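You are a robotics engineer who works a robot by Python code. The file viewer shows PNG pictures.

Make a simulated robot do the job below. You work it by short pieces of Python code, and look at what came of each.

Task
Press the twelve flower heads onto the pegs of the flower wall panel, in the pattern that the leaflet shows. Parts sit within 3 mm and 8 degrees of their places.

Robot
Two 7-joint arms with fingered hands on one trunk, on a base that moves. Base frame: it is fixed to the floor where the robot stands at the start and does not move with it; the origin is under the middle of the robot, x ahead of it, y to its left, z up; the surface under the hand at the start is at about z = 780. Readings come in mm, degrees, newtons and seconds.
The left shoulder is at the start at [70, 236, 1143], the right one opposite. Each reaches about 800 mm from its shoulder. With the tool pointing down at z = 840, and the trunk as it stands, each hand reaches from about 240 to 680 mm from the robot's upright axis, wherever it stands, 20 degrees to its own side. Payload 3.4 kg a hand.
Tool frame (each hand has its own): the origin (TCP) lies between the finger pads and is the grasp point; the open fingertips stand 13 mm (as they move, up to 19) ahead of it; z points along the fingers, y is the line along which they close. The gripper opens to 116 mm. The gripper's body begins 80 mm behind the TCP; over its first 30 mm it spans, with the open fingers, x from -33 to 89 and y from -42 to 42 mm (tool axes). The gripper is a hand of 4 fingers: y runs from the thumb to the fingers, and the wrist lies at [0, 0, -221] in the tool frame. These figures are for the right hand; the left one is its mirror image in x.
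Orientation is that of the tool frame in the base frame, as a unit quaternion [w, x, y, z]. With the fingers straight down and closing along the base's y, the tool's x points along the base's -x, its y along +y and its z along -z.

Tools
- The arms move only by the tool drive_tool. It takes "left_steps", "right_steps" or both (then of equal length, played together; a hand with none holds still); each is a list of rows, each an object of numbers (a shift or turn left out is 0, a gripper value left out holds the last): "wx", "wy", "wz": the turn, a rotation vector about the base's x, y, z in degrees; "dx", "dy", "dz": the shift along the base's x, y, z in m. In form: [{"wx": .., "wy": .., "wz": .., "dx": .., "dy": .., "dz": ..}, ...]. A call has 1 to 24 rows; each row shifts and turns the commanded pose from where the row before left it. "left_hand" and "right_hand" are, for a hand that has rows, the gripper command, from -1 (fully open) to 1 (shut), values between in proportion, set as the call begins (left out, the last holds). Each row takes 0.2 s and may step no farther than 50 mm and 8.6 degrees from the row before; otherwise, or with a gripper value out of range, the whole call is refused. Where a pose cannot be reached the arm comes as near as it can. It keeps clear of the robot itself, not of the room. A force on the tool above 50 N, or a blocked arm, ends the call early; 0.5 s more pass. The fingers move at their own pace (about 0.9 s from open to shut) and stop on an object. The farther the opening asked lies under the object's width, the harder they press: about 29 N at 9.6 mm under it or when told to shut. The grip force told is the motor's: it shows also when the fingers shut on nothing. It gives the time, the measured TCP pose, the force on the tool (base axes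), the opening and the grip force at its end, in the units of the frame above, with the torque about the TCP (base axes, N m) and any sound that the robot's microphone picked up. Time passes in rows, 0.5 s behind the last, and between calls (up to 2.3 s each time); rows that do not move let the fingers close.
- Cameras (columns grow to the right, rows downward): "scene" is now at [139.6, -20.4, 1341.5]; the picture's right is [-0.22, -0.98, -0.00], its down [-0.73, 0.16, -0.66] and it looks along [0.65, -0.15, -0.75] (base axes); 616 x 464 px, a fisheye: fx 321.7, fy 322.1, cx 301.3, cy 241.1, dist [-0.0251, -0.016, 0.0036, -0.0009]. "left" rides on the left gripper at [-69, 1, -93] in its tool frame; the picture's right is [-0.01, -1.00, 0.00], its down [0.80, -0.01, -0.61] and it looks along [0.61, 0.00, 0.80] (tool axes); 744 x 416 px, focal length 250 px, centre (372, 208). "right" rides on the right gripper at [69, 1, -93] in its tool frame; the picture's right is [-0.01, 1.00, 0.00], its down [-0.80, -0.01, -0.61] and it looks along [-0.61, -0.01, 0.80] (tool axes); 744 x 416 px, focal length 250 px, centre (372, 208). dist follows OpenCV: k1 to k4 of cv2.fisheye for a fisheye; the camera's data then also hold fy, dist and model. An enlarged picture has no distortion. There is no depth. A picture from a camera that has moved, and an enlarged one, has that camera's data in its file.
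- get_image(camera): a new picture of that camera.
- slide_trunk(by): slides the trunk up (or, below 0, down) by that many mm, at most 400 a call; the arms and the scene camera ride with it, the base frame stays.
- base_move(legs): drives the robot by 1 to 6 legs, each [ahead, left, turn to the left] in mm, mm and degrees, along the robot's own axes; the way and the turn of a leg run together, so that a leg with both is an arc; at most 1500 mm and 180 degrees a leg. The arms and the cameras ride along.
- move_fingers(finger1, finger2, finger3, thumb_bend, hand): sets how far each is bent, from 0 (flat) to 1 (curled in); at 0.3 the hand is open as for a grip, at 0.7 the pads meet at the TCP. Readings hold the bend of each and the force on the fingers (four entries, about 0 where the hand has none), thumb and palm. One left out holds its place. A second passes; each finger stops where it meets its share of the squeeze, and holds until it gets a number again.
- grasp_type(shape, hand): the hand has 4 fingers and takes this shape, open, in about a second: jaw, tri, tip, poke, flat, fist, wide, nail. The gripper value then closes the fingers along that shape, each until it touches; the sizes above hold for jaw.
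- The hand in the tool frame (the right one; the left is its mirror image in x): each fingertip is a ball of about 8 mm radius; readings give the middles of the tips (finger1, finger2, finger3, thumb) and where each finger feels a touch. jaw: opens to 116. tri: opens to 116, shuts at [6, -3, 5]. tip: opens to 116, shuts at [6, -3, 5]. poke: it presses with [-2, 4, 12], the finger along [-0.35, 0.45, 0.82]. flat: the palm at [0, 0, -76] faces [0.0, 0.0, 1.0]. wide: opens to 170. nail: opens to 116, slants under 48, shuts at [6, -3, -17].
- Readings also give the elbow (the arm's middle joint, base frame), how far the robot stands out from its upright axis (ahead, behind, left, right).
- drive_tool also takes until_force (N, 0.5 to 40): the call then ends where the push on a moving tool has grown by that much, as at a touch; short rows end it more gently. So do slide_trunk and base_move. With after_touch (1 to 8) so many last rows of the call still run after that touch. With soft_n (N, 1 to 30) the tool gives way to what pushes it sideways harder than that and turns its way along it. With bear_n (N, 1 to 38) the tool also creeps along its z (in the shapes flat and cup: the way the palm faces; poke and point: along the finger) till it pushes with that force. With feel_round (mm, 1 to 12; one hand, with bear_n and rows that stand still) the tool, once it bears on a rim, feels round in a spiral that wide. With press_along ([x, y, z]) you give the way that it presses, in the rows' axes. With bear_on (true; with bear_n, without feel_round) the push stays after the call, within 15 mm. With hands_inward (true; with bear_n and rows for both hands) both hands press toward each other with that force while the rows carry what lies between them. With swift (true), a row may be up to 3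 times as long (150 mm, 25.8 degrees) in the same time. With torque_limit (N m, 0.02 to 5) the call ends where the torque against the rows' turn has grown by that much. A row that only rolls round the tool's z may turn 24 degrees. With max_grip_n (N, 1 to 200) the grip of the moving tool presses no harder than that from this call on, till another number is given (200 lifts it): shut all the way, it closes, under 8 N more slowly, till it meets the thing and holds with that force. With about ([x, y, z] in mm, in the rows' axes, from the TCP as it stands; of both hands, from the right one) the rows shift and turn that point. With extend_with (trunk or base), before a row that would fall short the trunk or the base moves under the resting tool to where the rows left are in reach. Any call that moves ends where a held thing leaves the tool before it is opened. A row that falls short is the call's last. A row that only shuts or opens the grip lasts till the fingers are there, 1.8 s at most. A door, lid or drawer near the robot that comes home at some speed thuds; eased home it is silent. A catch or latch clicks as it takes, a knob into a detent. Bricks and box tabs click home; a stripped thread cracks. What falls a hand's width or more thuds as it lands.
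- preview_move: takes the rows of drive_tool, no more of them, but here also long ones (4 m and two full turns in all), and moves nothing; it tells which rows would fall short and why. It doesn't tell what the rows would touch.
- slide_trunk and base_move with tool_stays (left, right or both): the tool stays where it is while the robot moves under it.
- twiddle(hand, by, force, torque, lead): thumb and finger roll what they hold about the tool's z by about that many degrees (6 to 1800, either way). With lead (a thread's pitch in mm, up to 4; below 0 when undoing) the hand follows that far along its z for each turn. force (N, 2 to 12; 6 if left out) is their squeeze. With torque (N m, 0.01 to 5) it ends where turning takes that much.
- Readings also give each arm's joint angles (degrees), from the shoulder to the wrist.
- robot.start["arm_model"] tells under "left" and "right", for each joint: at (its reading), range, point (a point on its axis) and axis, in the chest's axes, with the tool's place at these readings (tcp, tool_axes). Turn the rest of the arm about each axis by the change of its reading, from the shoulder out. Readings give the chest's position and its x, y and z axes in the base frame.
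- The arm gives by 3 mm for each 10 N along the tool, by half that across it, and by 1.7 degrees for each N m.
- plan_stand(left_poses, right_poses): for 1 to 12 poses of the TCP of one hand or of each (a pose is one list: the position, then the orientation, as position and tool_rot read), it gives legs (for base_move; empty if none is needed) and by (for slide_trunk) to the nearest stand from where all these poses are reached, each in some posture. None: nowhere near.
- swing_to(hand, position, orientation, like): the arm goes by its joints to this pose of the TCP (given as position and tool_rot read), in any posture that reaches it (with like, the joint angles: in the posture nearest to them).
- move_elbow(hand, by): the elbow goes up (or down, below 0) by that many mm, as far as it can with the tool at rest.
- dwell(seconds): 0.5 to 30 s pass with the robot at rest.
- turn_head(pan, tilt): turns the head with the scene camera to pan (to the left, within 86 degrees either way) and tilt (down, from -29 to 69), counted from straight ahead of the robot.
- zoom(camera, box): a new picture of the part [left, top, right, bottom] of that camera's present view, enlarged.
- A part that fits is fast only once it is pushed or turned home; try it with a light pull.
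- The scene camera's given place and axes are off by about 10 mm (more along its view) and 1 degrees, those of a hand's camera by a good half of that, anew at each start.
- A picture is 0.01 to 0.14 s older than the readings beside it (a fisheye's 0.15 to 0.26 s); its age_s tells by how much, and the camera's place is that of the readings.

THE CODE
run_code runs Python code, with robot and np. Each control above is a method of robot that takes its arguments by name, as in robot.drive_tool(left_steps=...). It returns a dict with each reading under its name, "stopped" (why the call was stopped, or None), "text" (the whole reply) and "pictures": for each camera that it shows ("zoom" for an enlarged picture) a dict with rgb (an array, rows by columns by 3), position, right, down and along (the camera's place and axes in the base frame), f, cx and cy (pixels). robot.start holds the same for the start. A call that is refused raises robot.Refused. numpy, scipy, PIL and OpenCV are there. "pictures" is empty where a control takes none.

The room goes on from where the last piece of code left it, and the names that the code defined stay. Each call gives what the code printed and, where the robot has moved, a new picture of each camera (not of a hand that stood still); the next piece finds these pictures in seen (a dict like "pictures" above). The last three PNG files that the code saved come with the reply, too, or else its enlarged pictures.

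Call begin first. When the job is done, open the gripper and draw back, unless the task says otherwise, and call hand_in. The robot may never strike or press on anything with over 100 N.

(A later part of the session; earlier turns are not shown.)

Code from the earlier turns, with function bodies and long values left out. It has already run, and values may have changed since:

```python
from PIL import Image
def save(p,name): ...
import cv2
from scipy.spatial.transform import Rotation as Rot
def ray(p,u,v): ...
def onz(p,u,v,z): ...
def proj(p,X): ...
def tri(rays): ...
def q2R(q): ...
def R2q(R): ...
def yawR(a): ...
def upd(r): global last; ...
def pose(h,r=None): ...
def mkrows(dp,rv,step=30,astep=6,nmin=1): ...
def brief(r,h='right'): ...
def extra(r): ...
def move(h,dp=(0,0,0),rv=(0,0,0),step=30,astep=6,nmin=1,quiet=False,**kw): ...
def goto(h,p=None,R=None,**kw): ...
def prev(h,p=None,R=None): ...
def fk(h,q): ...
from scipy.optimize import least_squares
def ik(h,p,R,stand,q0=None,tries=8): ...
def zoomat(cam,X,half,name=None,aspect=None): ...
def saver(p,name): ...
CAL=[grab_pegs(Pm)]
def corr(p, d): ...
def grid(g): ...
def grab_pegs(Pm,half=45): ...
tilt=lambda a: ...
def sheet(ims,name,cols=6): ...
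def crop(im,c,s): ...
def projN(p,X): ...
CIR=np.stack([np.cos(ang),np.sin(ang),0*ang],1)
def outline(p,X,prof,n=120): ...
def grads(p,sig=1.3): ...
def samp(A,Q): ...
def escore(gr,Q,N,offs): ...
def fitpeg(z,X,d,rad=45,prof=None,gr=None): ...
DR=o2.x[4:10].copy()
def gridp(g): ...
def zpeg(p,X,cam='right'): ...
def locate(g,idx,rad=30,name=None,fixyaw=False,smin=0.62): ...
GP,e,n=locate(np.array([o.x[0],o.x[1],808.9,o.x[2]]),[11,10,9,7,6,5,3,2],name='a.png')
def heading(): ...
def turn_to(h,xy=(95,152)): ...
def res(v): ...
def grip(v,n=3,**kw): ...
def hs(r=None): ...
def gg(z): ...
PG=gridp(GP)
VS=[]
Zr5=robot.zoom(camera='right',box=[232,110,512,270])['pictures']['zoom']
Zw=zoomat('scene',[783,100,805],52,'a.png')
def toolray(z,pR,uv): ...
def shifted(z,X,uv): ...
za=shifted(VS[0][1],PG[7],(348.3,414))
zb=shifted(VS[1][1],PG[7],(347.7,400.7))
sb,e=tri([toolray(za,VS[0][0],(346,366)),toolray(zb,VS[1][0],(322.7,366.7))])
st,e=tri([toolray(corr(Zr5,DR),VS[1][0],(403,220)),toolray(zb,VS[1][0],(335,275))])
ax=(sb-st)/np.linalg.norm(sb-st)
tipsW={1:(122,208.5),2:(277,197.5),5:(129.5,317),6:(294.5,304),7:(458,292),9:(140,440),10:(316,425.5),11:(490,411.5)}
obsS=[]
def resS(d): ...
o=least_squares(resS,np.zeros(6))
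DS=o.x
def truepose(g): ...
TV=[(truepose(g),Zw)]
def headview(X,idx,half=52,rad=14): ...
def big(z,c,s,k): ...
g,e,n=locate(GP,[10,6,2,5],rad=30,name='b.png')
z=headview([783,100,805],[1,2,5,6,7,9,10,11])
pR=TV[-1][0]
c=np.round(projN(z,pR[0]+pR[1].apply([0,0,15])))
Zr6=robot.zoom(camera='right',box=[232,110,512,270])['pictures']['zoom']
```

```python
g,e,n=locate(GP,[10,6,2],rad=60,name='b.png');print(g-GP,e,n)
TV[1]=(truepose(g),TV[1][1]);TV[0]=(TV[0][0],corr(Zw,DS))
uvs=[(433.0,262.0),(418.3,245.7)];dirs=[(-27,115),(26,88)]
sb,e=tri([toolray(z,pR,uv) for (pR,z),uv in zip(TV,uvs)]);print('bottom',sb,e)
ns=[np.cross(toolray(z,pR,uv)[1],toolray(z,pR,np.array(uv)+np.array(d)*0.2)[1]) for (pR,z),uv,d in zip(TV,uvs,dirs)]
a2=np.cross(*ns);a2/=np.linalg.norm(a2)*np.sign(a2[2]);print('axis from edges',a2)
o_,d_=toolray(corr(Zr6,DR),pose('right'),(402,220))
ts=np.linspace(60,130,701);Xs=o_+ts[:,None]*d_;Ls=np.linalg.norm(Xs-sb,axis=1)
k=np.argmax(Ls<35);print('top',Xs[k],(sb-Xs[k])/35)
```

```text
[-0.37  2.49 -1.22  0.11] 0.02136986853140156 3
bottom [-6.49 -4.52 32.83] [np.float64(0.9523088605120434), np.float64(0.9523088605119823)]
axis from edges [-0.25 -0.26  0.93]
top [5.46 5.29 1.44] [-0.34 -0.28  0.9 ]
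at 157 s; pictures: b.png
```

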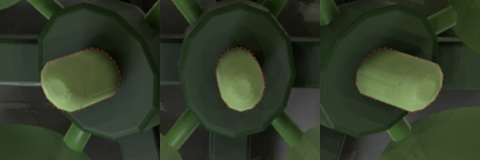

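```python
def align(a,b):
    a=np.array(a,float)/np.linalg.norm(a);b=np.array(b,float)/np.linalg.norm(b);v=np.cross(a,b)
    return Rot.from_rotvec(v/max(np.linalg.norm(v),1e-9)*np.arccos(np.clip(a@b,-1,1)))
ax=np.array([-0.30,-0.26,0.92]);ax/=np.linalg.norm(ax)
Ri=align(yawR(-95).apply(ax),[0,0,-1])*yawR(-95)
off=(g-GP)[:3]*0+np.array([-0.3,2.2,-0.4])
r=goto('right',PG[3]+off+[0,0,35]-Ri.apply(sb),Ri,step=20);print(r['right_joint angles'],r['right_elbow'])
r=goto('right',PG[3]+off+[0,0,10]-Ri.apply(sb),Ri,step=8,until_force=2);hs()
z=headview([830,60,810],[1,2,5,6,7,10,11])
c=np.round(projN(z,PG[3]+[0,0,10]));Image.fromarray(big(z,c,80,6)).save('a.png')
```

```text
right pos [847.8  42.5 876.4] rot [ 26.16   0.91 -93.52] F [0.0, -0.3, 0.1] w 30.2 g 5.9 stop None
['right_touch: [[14.7, 12.6, 5.5], [-14.6, 20.4, 4.7], [-14.2, -16.5, 3.4], [15.3, -17.1, 5.7]]', "right joints allow a turn about the tool's z of: [140.0, -200.0]"]
[83.1, 105.1, -96.0, 83.0, 100.7, -55.3, 31.2] [510.0, -138.8, 1143.3]
right pos [848.2  43.8 852.1] rot [ 26.02   0.91 -93.45] F [0.1, 0.1, 0.0] w 30.2 g 5.8 stop None
['right_touch: [[14.8, 12.8, 5.7], [-15.4, 20.2, 4.9], [-14.6, -16.6, 4.4], [15.1, -16.8, 4.8]]', "right joints allow a turn about the tool's z of: [140.0, -200.0]"]
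w 30.2 g 5.8 ff [1.1, 5.7, 2.1, 0.1, 5.2, 0.1] tips [[18.6, 18.5, 3.2], [-19.2, 23.9, 4.8], [-18.9, -21.8, 4.4], [18.9, -22.0, 3.6]] touch [[14.8, 12.8, 5.7], [-15.4, 20.2, 4.9], [-14.6, -16.6, 4.4], [15.1, -16.8, 4.8]]
head offs [[0.4, 0.4], [0.2, 0.2], [0.2, 0.6], [0.2, 0.6], [0.8, 0.6], [0.6, 0.8], [0.8, 0.8]]
at 160 s; pictures: scene, right, a.png
```

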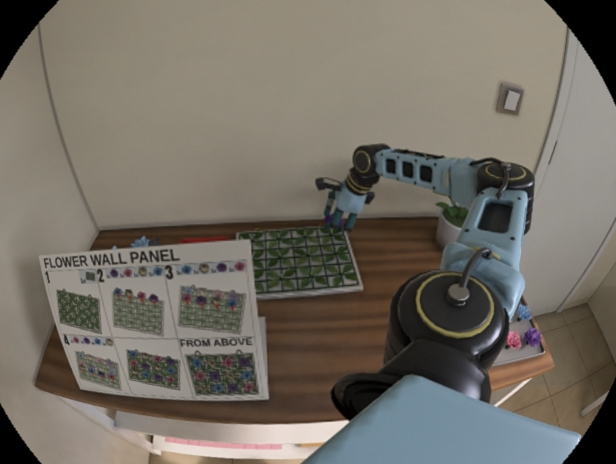

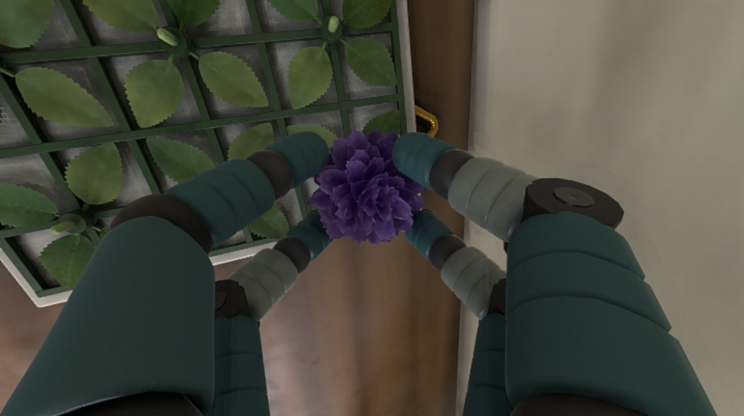

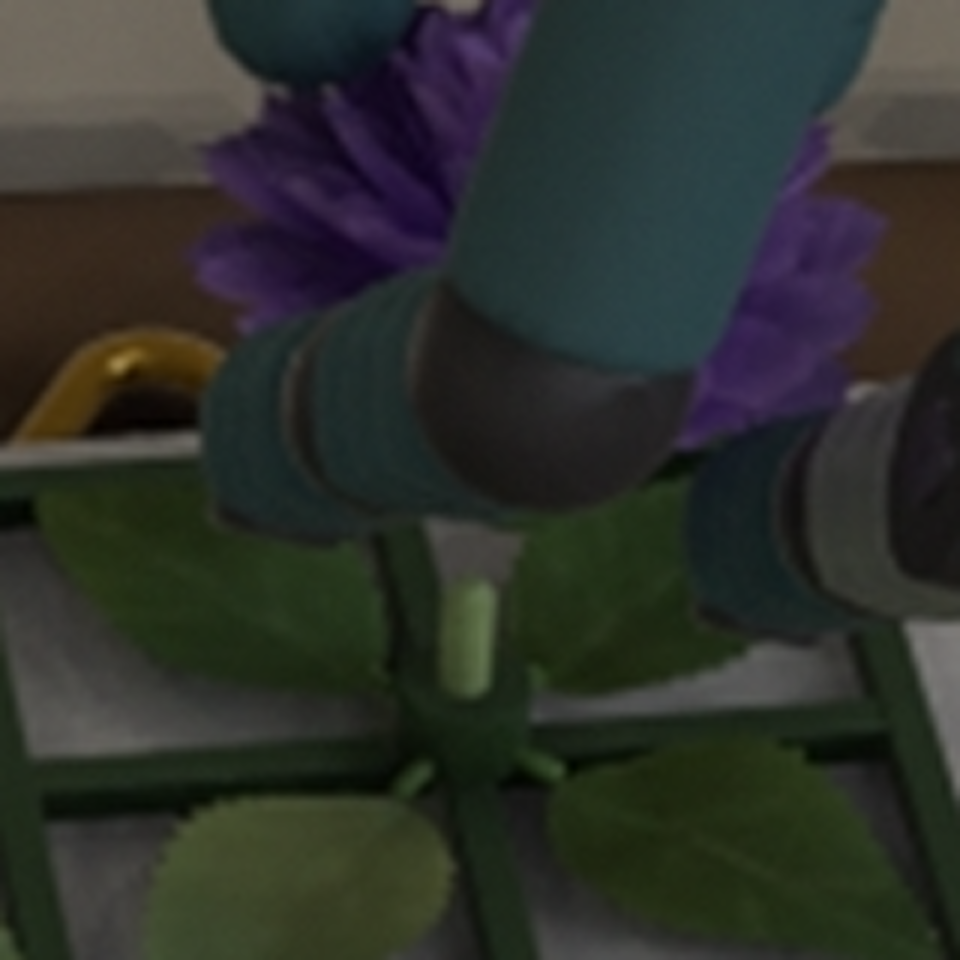

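```python
def stempos(idx,sb,name=None):
    g,e,n=locate(GP,idx,rad=60,name=name,fixyaw=True);p,R=truepose(g)
    return p+R.apply(sb),e,n
s,e,n=stempos([2,6],sb,'b.png');d=s-PG[3];print('mouth rel. peg tip',d,e,n)
r=move('right',(-d[0],-d[1],3-d[2]),step=4,until_force=2)
s,e,n=stempos([2,6],sb);d=s-PG[3];print('mouth rel. peg tip',d,e,n)
r=move('right',(-d[0]*0.6,-d[1]*0.6,-4-d[2]),step=1,until_force=1.5);hs()
s,e,n=stempos([2,6],sb);d=s-PG[3];print('mouth rel. peg tip',d,e,n)
z=headview([830,60,810],[1,2,5,6,7,10,11])
c=np.round(projN(z,PG[3]+[0,0,10]));Image.fromarray(big(z,c,80,6)).save('a.png')
```

```text
mouth rel. peg tip [-0.31 -0.16  9.61] 0.048360347074486915 2
right pos [848.7  43.1 845.3] rot [ 26.16   0.91 -93.52] F [0.3, -0.2, -0.3] w 30.2 g 6.1 stop None
['right_touch: [[15.1, 13.5, 5.9], [-15.2, 19.7, 4.9], [-15.3, -15.7, 3.7], [15.2, -17.4, 5.6]]', "right joints allow a turn about the tool's z of: [140.0, -200.0]"]
mouth rel. peg tip [-0.63  0.33  2.85] 0.045522453194190925 2
right pos [848.8  42.  839.6] rot [ 26.04   0.91 -93.53] F [0.7, -0.5, 0.8] w 31.8 g 5.8 stop stopped in row 7 (right hand): the force on the tool changed by as much as was asked; the commanded pose now lies on the row's line, as far along as the tool got
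['right_touch: [[15.1, 12.5, 5.0], [-15.2, 19.9, 5.4], [-15.4, -15.4, 3.8], [14.2, -17.0, 3.9]]', "right joints allow a turn about the tool's z of: [140.0, -200.0]", "stopped in row 7 (right hand): the force on the tool changed by as much as was asked; the commanded pose now lies on the row's line, as far along as the tool got"]
w 31.8 g 5.8 ff [1.4, 6.6, 2.4, 0.1, 6.4, 0.0] tips [[19.1, 18.1, 2.1], [-19.2, 23.9, 4.8], [-18.9, -21.8, 4.4], [17.7, -20.3, 4.3]] touch [[15.1, 12.5, 5.0], [-15.2, 19.9, 5.4], [-15.4, -15.4, 3.8], [14.2, -17.0, 3.9]]
mouth rel. peg tip [-0.12  0.14 -3.32] 0.032495985277324085 2
head offs [[0.2, 0.6], [0.3, 0.6], [0.3, 0.8], [0.3, 0.6], [0.6, 0.8], [0.4, 0.8], [0.8, 0.8]]
at 163 s; pictures: scene, right, b.png, a.png
```

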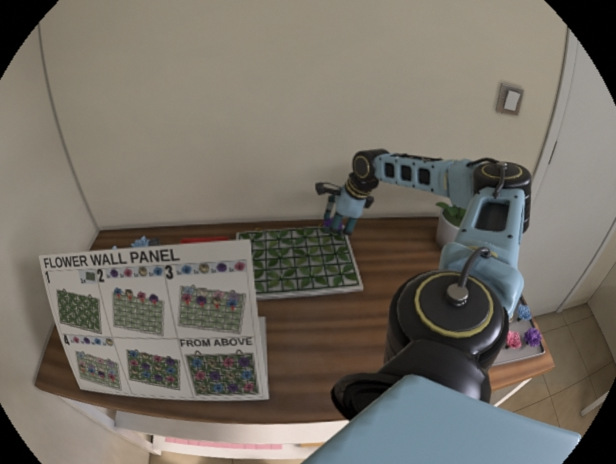

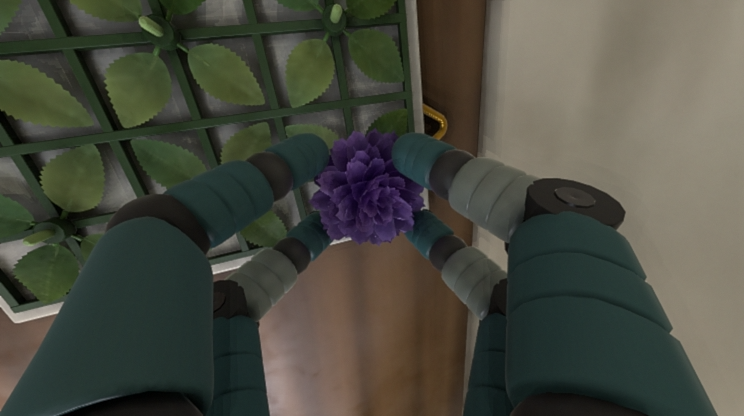

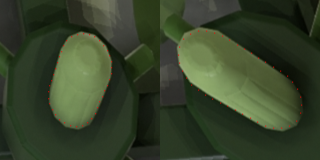

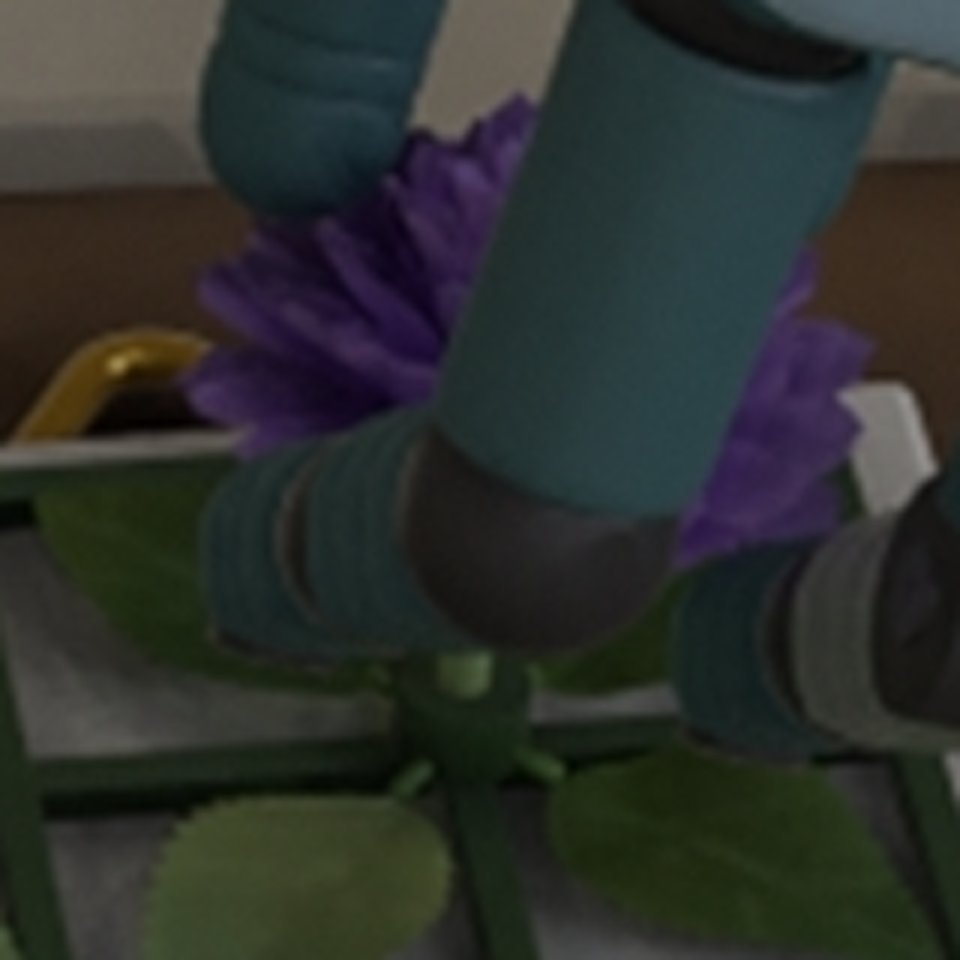

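```python
def fz(): return robot.zoom(camera='right',box=[232,110,512,270])['pictures']['zoom']
Zr7=fz()
r=move('right',(0,0,-3),step=0.75,until_force=3);hs()
r=upd(robot.dwell(seconds=0.5));print(r['right_mean force'],r['right_ft_torque'])
s,e,n=stempos([2,6],sb);d=s-PG[3];print('mouth rel. peg tip',d,e,n)
Zr8=fz()
sheet([gg(z) for z in (Zr6,Zr7,Zr8)],'c.png',3)
z=headview([830,60,810],[1,2,5,6,7,10,11])
c=np.round(projN(z,PG[3]+[0,0,10]));Image.fromarray(big(z,c,80,6)).save('a.png')
```

```text
right pos [848.1  44.  839.7] rot [ 26.04   0.91 -93.53] F [-0.7, -0.5, 0.5] w 31.4 g 6.2 stop stopped in row 4 (right hand): the force on the tool changed by as much as was asked; the commanded pose now lies on the row's line, as far along as the tool got
['right_touch: [[15.5, 12.9, 5.8], [-14.9, 19.3, 5.0], [-15.2, -16.1, 3.8], [15.3, -16.5, 3.0]]', "right joints allow a turn about the tool's z of: [140.0, -200.0]", "stopped in row 4 (right hand): the force on the tool changed by as much as was asked; the commanded pose now lies on the row's line, as far along as the tool got"]
w 31.4 g 6.2 ff [1.3, 6.6, 2.1, 0.1, 6.2, 0.1] tips [[19.2, 16.6, 2.6], [-19.2, 23.9, 4.8], [-18.9, -21.8, 4.4], [18.0, -22.0, 4.0]] touch [[15.5, 12.9, 5.8], [-14.9, 19.3, 5.0], [-15.2, -16.1, 3.8], [15.3, -16.5, 3.0]]
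[-0.13, -0.07, 1.06] [-0.03, -0.02, -0.01]
mouth rel. peg tip [-1.57  0.94 -3.94] 0.007793212928321933 2
head offs [[0.2, 0.4], [0.3, 0.4], [0.1, 0.6], [0.3, 0.6], [0.6, 0.8], [0.4, 0.6], [0.8, 0.6]]
at 165 s; pictures: scene, c.png, a.png
```

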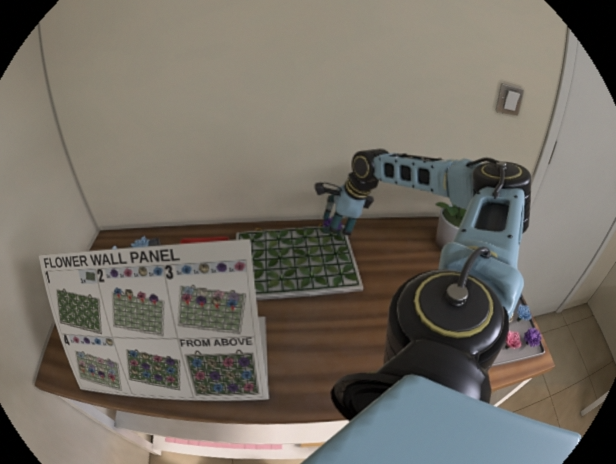

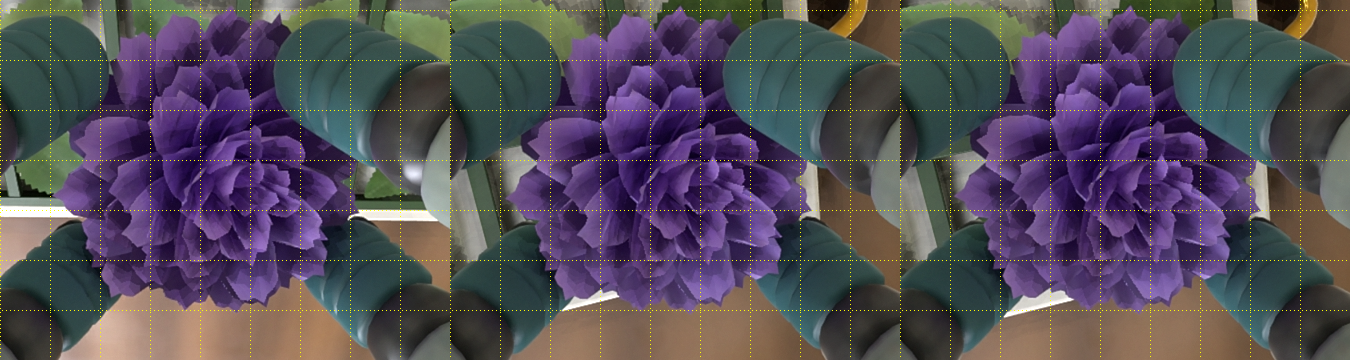

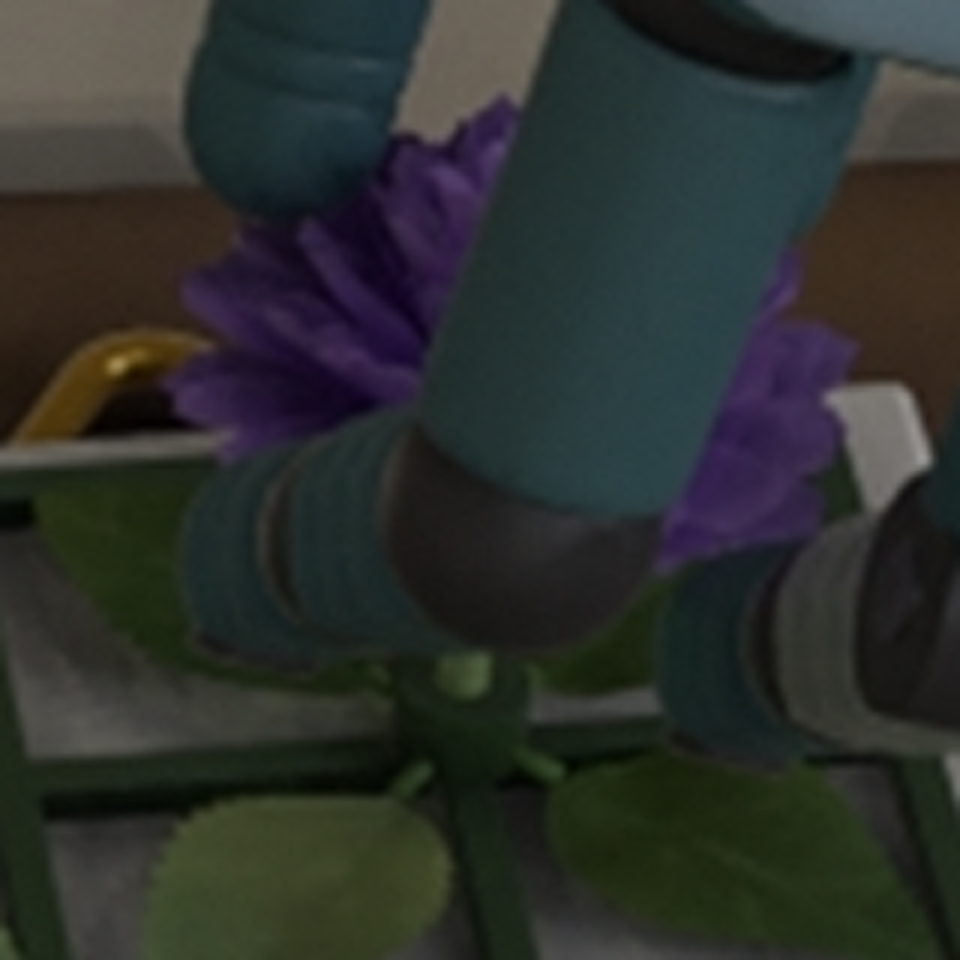

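```python
r=move('right',(0,0,12),step=4)
r=upd(robot.slide_trunk(by=-170,tool_stays='right'));brief(r);print(extra(r),r['right_joint angles'],r['right_elbow'],r['chest position']);hs()
r=upd(robot.turn_head(pan=-58,tilt=32))
s,e,n=stempos([2,6],sb);d=s-PG[3];print('mouth rel. peg tip',d,e,n)
z=headview([830,60,810],[1,2,5,6,7,10,11],rad=25)
c=np.round(projN(z,PG[3]+[0,0,10]));Image.fromarray(big(z,c,80,6)).save('a.png');print(c,z['position'])
```

```text
right pos [849.2  42.9 853. ] rot [ 26.04   0.91 -93.53] F [-0.4, 0.1, 0.2] w 30.3 g 6.0 stop None
['right_touch: [[14.9, 12.8, 5.7], [-14.6, 19.7, 4.8], [-15.0, -15.7, 4.2], [15.4, -16.8, 4.8]]', "right joints allow a turn about the tool's z of: [140.0, -200.0]"]
right pos [847.9  43.  851.4] rot [ 26.06   0.91 -93.62] F [-0.2, 0.3, 0.1] w 30.1 g 5.8 stop None
['right_touch: [[13.8, 12.8, 6.5], [-14.6, 18.9, 5.2], [-15.5, -16.1, 3.7], [15.0, -16.6, 5.5]]'] [87.4, 104.1, -73.0, 81.7, 94.5, -81.9, 34.7] [516.2, -140.7, 983.2] [97.4, 152.3, 971.1]
w 30.1 g 5.8 ff [0.9, 6.6, 2.2, 0.0, 5.9, 0.0] tips [[18.8, 18.3, 2.6], [-19.2, 23.9, 4.8], [-18.9, -21.8, 4.4], [19.1, -22.3, 2.9]] touch [[13.8, 12.8, 6.5], [-14.6, 18.9, 5.2], [-15.5, -16.1, 3.7], [15.0, -16.6, 5.5]]
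mouth rel. peg tip [-2.07  0.    8.19] 0.03525101839014252 2
head offs [[-0.6, -1.9], [-0.6, -1.7], [-0.8, -1.2], [-1.0, -1.8], [-0.8, -1.2]]
[354. 257.] [ 225.02  187.18 1202.92]
at 171 s; pictures: scene, right, left, a.png
```

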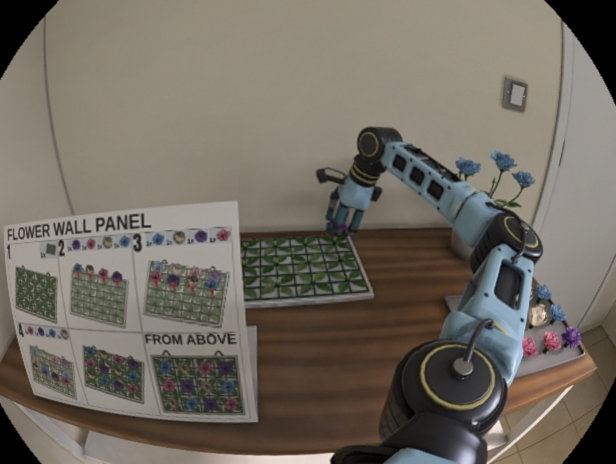

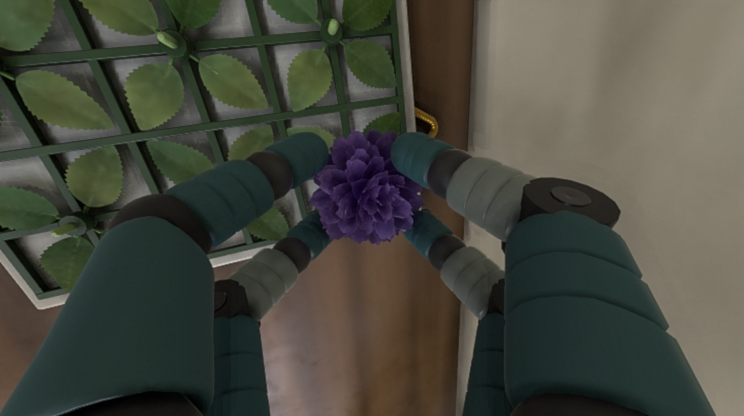

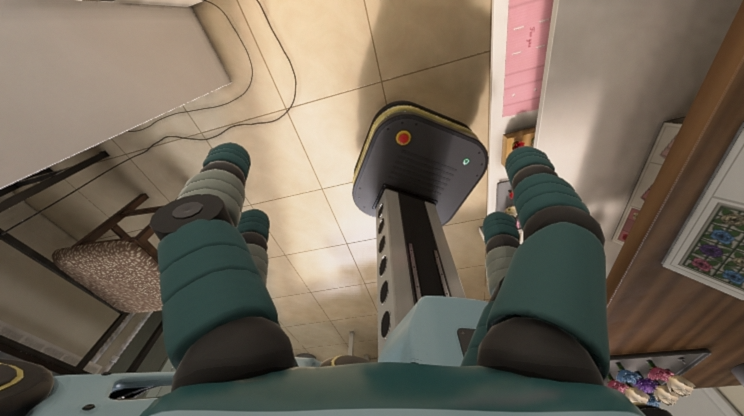

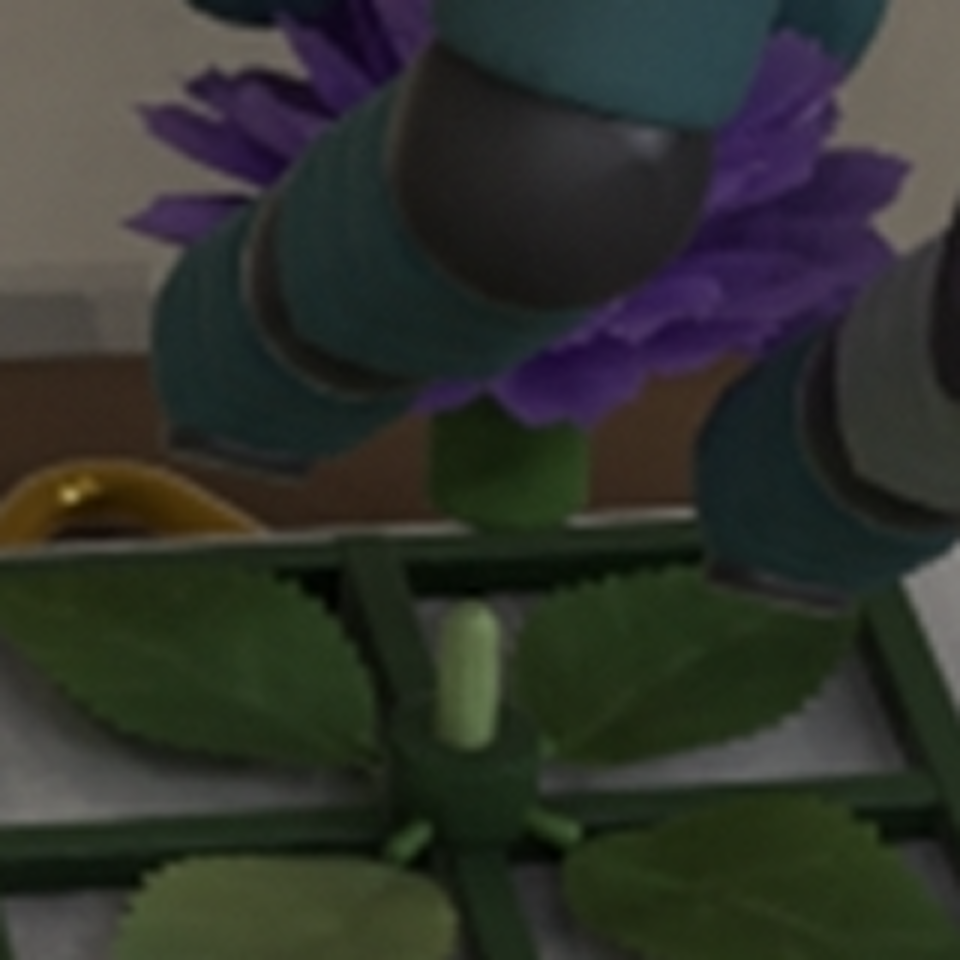

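```python
sb=sb+Ri.inv().apply(np.array([-3.5,-1.46,11.2])-d);print(sb)
def look(i,idx,name='a.png',X=None):
    z=headview(PG[i] if X is None else X,idx,rad=25)
    c=np.round(projN(z,PG[i]+[0,0,5]));im=big(z,c,70,6)
    u=(projN(z,PG[i])-c+70)*6+2.5
    for q in (projN(z,PG[i]+5.4*CIR)-c+70)*6+2.5: cv2.circle(im,(int(q[0]),int(q[1])),1,(255,255,0),-1)
    Image.fromarray(im).save(name);return z,c
d=np.array([-3.5,-1.46,11.2])
r=move('right',(-d[0],-d[1],2.5-d[2]),step=3,until_force=2)
s,e,n=stempos([2,6],sb);d=s-PG[3];print('mouth rel. peg tip',d,e,n)
r=move('right',(-d[0]*0.6,-d[1]*0.6,-5-d[2]),step=1,until_force=1.5);hs()
s,e,n=stempos([2,6],sb);d=s-PG[3];print('mouth rel. peg tip',d,e,n)
z,c=look(3,[2,6,7,10,11])
```

```text
[-7.04 -4.93 29.26]
right pos [852.1  44.6 842.6] rot [ 26.06   0.91 -93.62] F [-0.7, -0.4, 1.2] w 30.3 g 6.1 stop None
['right_touch: [[13.0, 12.9, 6.4], [-15.1, 19.2, 5.3], [-14.4, -16.3, 2.7], [14.7, -16.9, 5.1]]', "right joints allow a turn about the tool's z of: [130.0, -200.0]"]
peg 6 weak 0.48
mouth rel. peg tip [ 2.2  -0.9   3.08] 2.7585869124791827e-05 1
right pos [849.9  44.9 839.8] rot [ 26.18   0.91 -93.44] F [2.2, -0.7, -0.4] w 30.3 g 6.0 stop stopped in row 6 (right hand): the force on the tool changed by as much as was asked; the commanded pose now lies on the row's line, as far along as the tool got
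['right_touch: [[14.7, 13.1, 6.2], [-15.3, 20.0, 5.0], [-14.8, -16.1, 3.1], [15.4, -17.2, 5.3]]', "right joints allow a turn about the tool's z of: [130.0, -200.0]", "stopped in row 6 (right hand): the force on the tool changed by as much as was asked; the commanded pose now lies on the row's line, as far along as the tool got"]
w 30.3 g 6.0 ff [1.6, 6.5, 2.0, 0.0, 5.1, 0.0] tips [[19.2, 16.8, 3.3], [-19.2, 23.9, 4.8], [-18.9, -21.8, 4.4], [18.8, -21.2, 4.4]] touch [[14.7, 13.1, 6.2], [-15.3, 20.0, 5.0], [-14.8, -16.1, 3.1], [15.4, -17.2, 5.3]]
mouth rel. peg tip [-1.83  0.5   0.52] 0.0697857499347636 2
head offs [[-0.6, -0.4], [-1.2, -0.1], [-1.0, 0.3], [-1.0, 0.1], [-1.0, 0.5]]
at 175 s; pictures: scene, right, a.png
```

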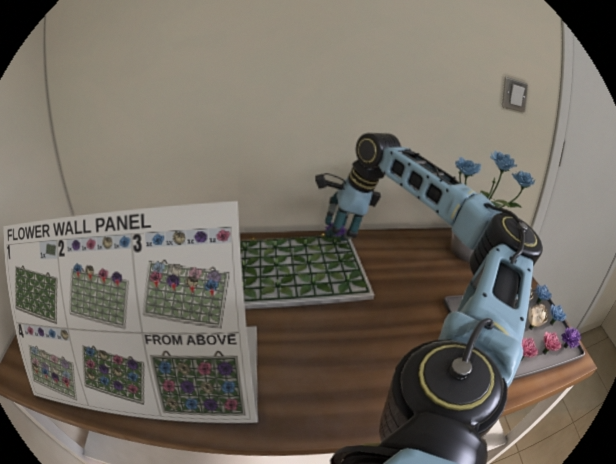

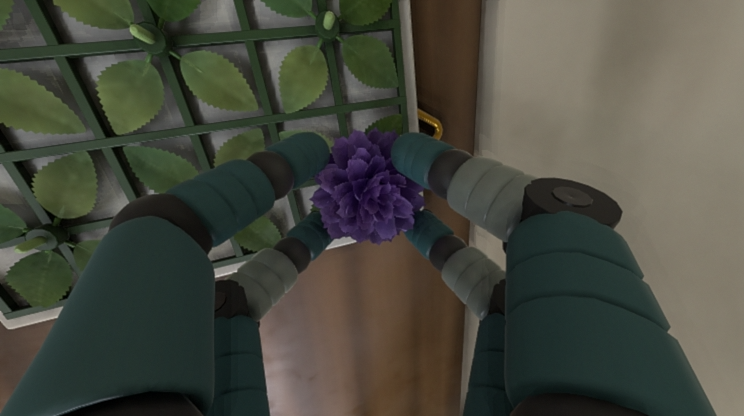

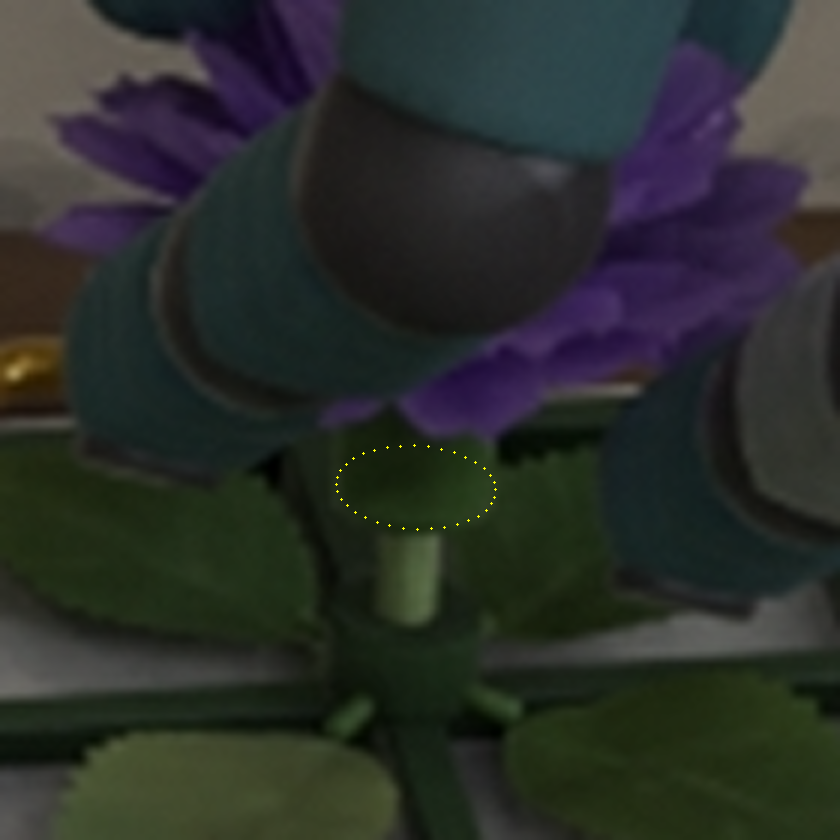

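```python
rows=[dict(dx=0.0014,dy=-0.0003)]+[dict(dz=-0.0008)]*8
r=upd(robot.drive_tool(right_steps=rows,until_force=3));brief(r);print(extra(r));hs()
r=upd(robot.dwell(seconds=0.5));print(r['right_mean force'],r['right_ft_torque'])
s,e,n=stempos([2,6],sb);d=s-PG[3];print('mouth rel. peg tip',d,e,n)
z,c=look(3,[2,6,7,10,11])
```

```text
right pos [853.2  45.3 838.2] rot [ 26.03   1.04 -93.37] F [-0.6, 1.3, 0.6] w 30.4 g 6.0 stop stopped in row 8 (right hand): the force on the tool changed by as much as was asked; the commanded pose now lies on the row's line, as far along as the tool got
['right_touch: [[13.9, 11.5, 5.1], [-15.0, 19.6, 5.1], [-15.3, -15.9, 3.5], [14.6, -16.8, 4.5]]', "right joints allow a turn about the tool's z of: [130.0, -200.0]", "stopped in row 8 (right hand): the force on the tool changed by as much as was asked; the commanded pose now lies on the row's line, as far along as the tool got"]
w 30.4 g 6.0 ff [0.8, 5.9, 2.4, 0.0, 6.9, 0.0] tips [[18.7, 16.7, 1.8], [-19.2, 23.9, 4.8], [-18.9, -21.8, 4.4], [18.3, -22.2, 4.5]] touch [[13.9, 11.5, 5.1], [-15.0, 19.6, 5.1], [-15.3, -15.9, 3.5], [14.6, -16.8, 4.5]]
[-1.32, 1.29, -0.05] [-0.01, 0.07, -0.01]
peg 6 weak 0.52
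mouth rel. peg tip [ 2.83  0.05 -1.32] 2.5745109998614667e-05 1
head offs [[0.1, -0.6], [-0.4, -0.4], [-0.1, 0.1], [-0.3, -0.3], [-0.1, 0.1]]
at 177 s; pictures: scene, a.png
```

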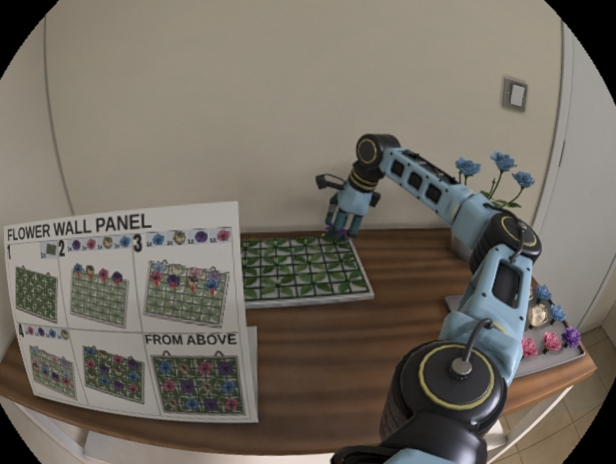

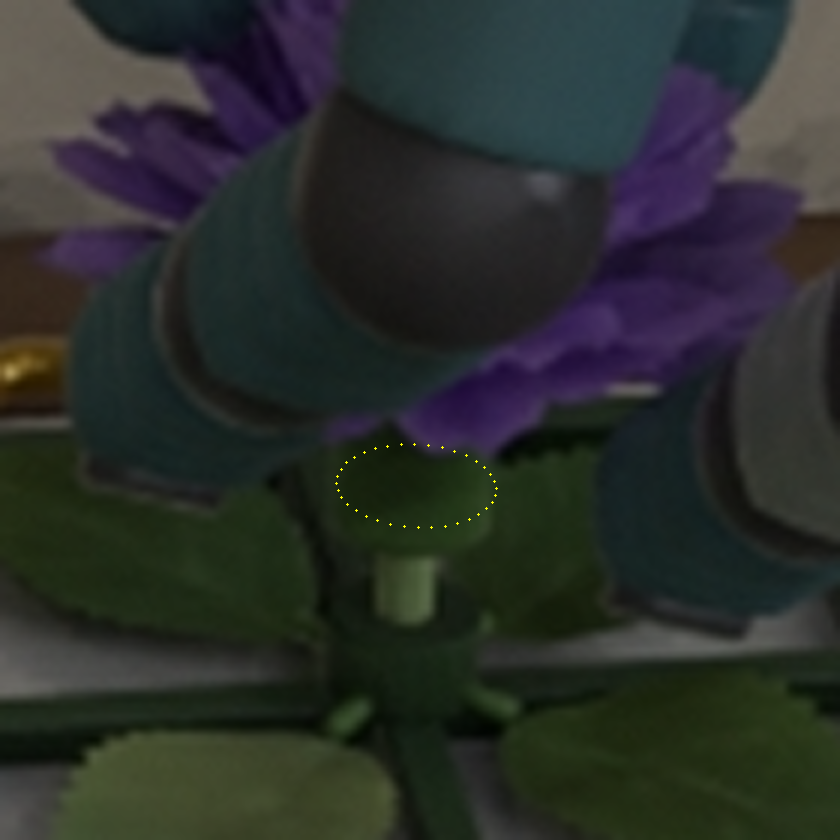

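```python
rows=[dict(dx=-0.001,dy=0.0006)]+[dict(dz=-0.0008)]*10
r=upd(robot.drive_tool(right_steps=rows,until_force=7));brief(r);print(extra(r));hs()
r=upd(robot.dwell(seconds=0.5));print(r['right_mean force'],r['right_ft_torque'])
z,c=look(3,[2,6,7,10,11])
```

```text
right pos [852.1  45.5 835. ] rot [ 26.16   0.78 -93.36] F [1.4, -0.1, 3.2] w 29.7 g 5.9 stop stopped in row 11 (right hand): the force on the tool changed by as much as was asked; the commanded pose now lies on the row's line, as far along as the tool got
['right_touch: [[15.1, 13.4, 6.2], [-14.4, 19.6, 4.9], [-15.5, -16.1, 2.3], [15.3, -17.2, 5.0]]', "right joints allow a turn about the tool's z of: [130.0, -200.0]", "stopped in row 11 (right hand): the force on the tool changed by as much as was asked; the commanded pose now lies on the row's line, as far along as the tool got"]
w 29.7 g 5.9 ff [1.7, 7.1, 1.6, 0.0, 5.9, 0.1] tips [[19.2, 18.0, 2.4], [-19.2, 23.9, 4.8], [-18.4, -21.4, 4.1], [18.7, -20.9, 4.8]] touch [[15.1, 13.4, 6.2], [-14.4, 19.6, 4.9], [-15.5, -16.1, 2.3], [15.3, -17.2, 5.0]]
[0.12, 0.18, 2.51] [-0.02, -0.08, -0.01]
head offs [[-0.3, -0.8], [-0.1, -0.6], [-0.1, -0.1], [0.1, -0.6], [-0.1, -0.1]]
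at 181 s; pictures: scene, right, a.png
```

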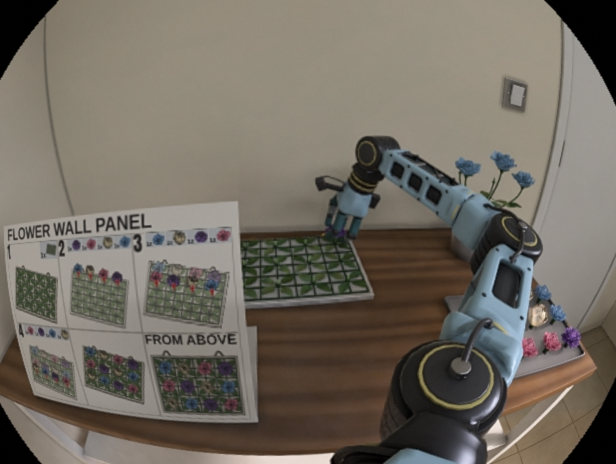

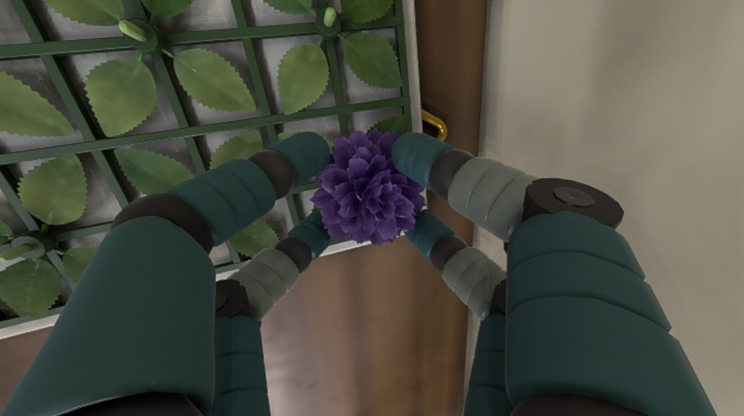

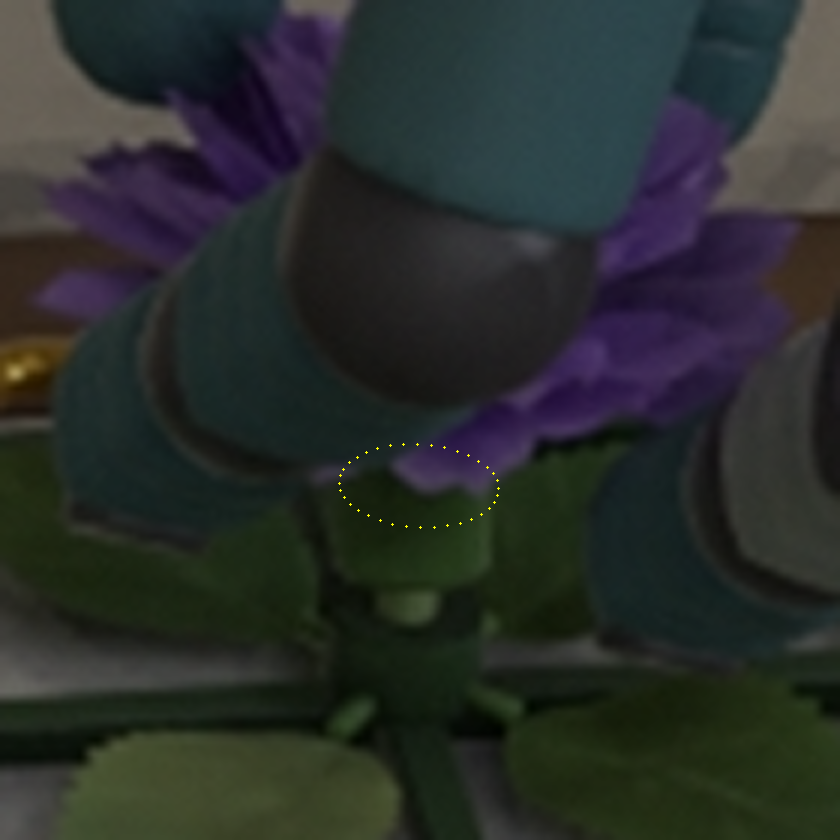

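```python
rows=[{}]*2+[dict(dz=-0.0007)]*14
r=upd(robot.drive_tool(right_steps=rows,until_force=12,max_grip_n=10,right_hand=0.85));brief(r);print(extra(r));hs()
r=upd(robot.dwell(seconds=0.5));print(r['right_mean force'],r['right_ft_torque'],extra(r))
z,c=look(3,[2,6,7,10,11])
```

```text
right pos [851.6  45.4 829.6] rot [ 26.7    0.78 -93.3 ] F [2.9, -0.2, 11.2] w 30.6 g 10.2 stop None
['right_touch: [[15.5, 14.9, 7.5], [-15.4, 19.7, 5.3], [-15.7, -14.6, 0.9], [14.8, -17.2, 4.1]]', "right joints allow a turn about the tool's z of: [130.0, -200.0]", 'heard: snap']
w 30.6 g 10.2 ff [7.5, 13.1, 3.5, 0.0, 9.8, 0.0] tips [[19.6, 16.6, 1.6], [-19.2, 23.9, 4.8], [-18.6, -19.5, 4.5], [19.4, -20.8, 3.3]] touch [[15.5, 14.9, 7.5], [-15.4, 19.7, 5.3], [-15.7, -14.6, 0.9], [14.8, -17.2, 4.1]]
[2.72, 0.14, 11.17] [0.02, -0.11, -0.02] ['left_mean force: [0.01, 0.33, 0.08]', 'right_mean force: [2.72, 0.14, 11.17]', 'right_touch: [[14.9, 13.8, 7.9], [-16.1, 19.9, 3.9], [-16.2, -14.9, 1.0], [14.3, -16.6, 4.0]]']
head offs [[-0.5, 0.7], [-0.4, 1.1], [-0.1, 1.6], [-0.8, 1.4], [-0.1, 2.0]]
at 185 s; pictures: scene, right, a.png
```

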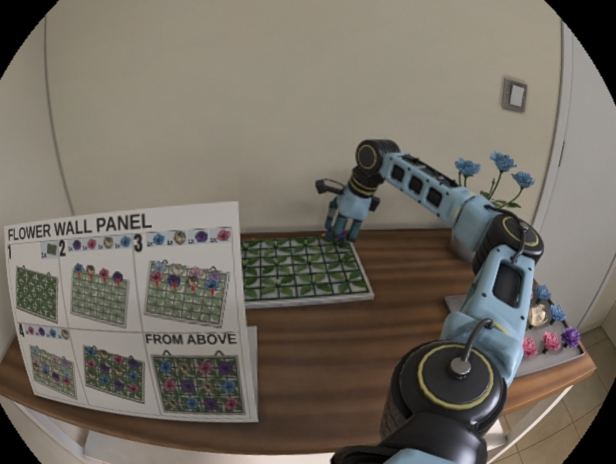

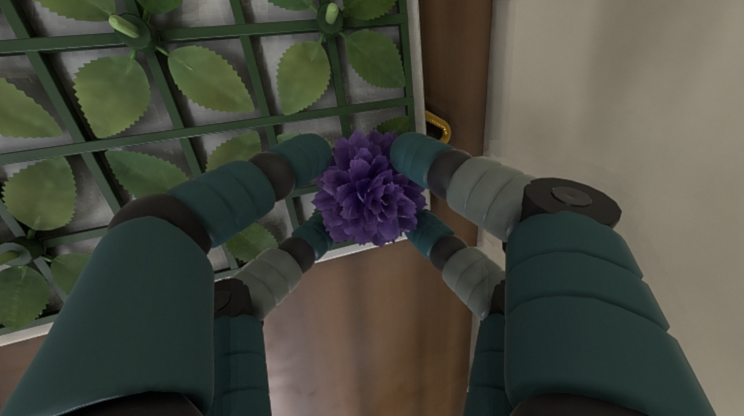

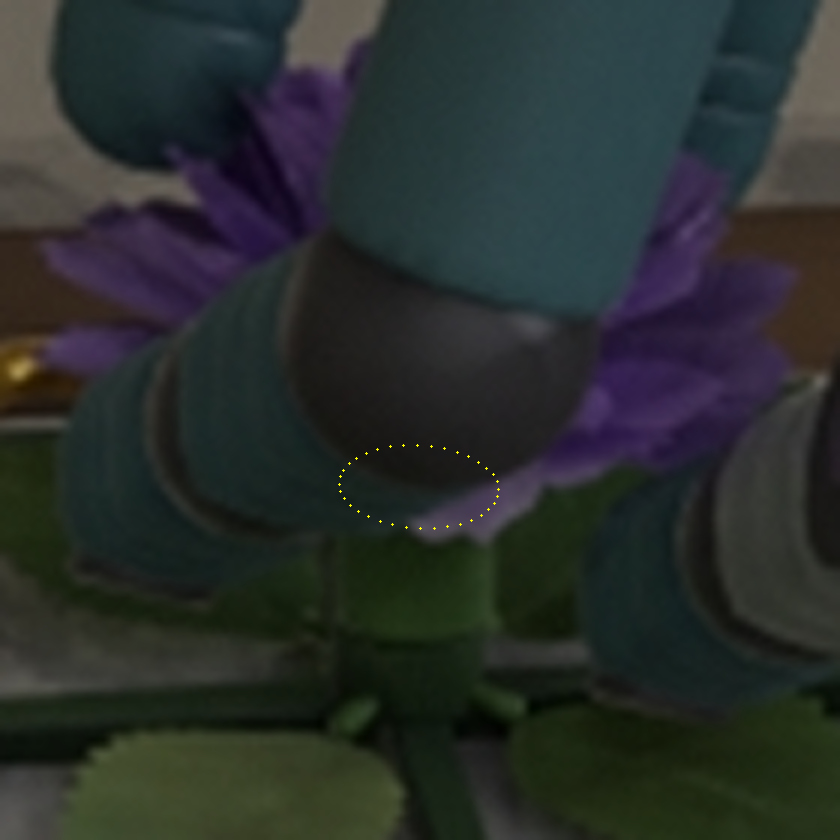

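```python
r=move('right',(-0.4,0,3),step=1.5)
r=grip(-0.02,n=3)
r=move('right',(0,0,45),step=5,until_force=3)
z,c=look(3,[2,6,7,10,11])
r=goto('right',[790,50,900],yawR(0));print(r['right_joint angles'],r['right_elbow'])
Z=zoomat('right',PG[3],80,'b.png')
```

```text
right pos [851.7  45.3 830. ] rot [ 26.56   0.78 -93.4 ] F [1.5, 0.3, 5.9] w 29.5 g 10.6 stop None
['right_touch: [[15.0, 14.1, 7.3], [-14.6, 19.5, 4.4], [-15.3, -15.4, 2.5], [15.1, -15.9, 3.7]]', "right joints allow a turn about the tool's z of: [130.0, -200.0]"]
w 60.1 g 0.0 ff [0.0, 0.0, 0.1, 0.1, 0.0, 0.0] tips [[19.5, 38.1, 4.9], [-18.3, 37.7, 3.6], [-18.5, -36.9, 3.8], [18.9, -38.2, 5.0]] F [0.5, 0.4, -0.3] None ['left_mean force: [0.01, 0.1, -0.18]', 'right_mean force: [0.3, 0.15, 0.33]', "right joints allow a turn about the tool's z of: [130.0, -200.0]"]
right pos [850.4  43.9 873.5] rot [ 26.43   0.78 -93.41] F [-0.3, -0.6, -0.2] w 60.1 g 0.0 stop None
["right joints allow a turn about the tool's z of: [130.0, -200.0]"]
head offs [[-0.3, 0.1], [-0.2, 0.5], [-0.1, 0.9], [-0.6, 0.5], [-0.2, 1.1]]
right pos [790.   51.7 900. ] rot [0.   0.   0.34] F [-0.5, -0.5, -0.8] w 60.1 g 0.0 stop None
["right joints allow a turn about the tool's z of: [220.0, -120.0]"]
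[81.7, 91.5, -55.5, 78.1, 84.3, -115.5, -52.9] [553.7, -92.2, 996.5]
at 195 s; pictures: scene, right, a.png, b.png
```

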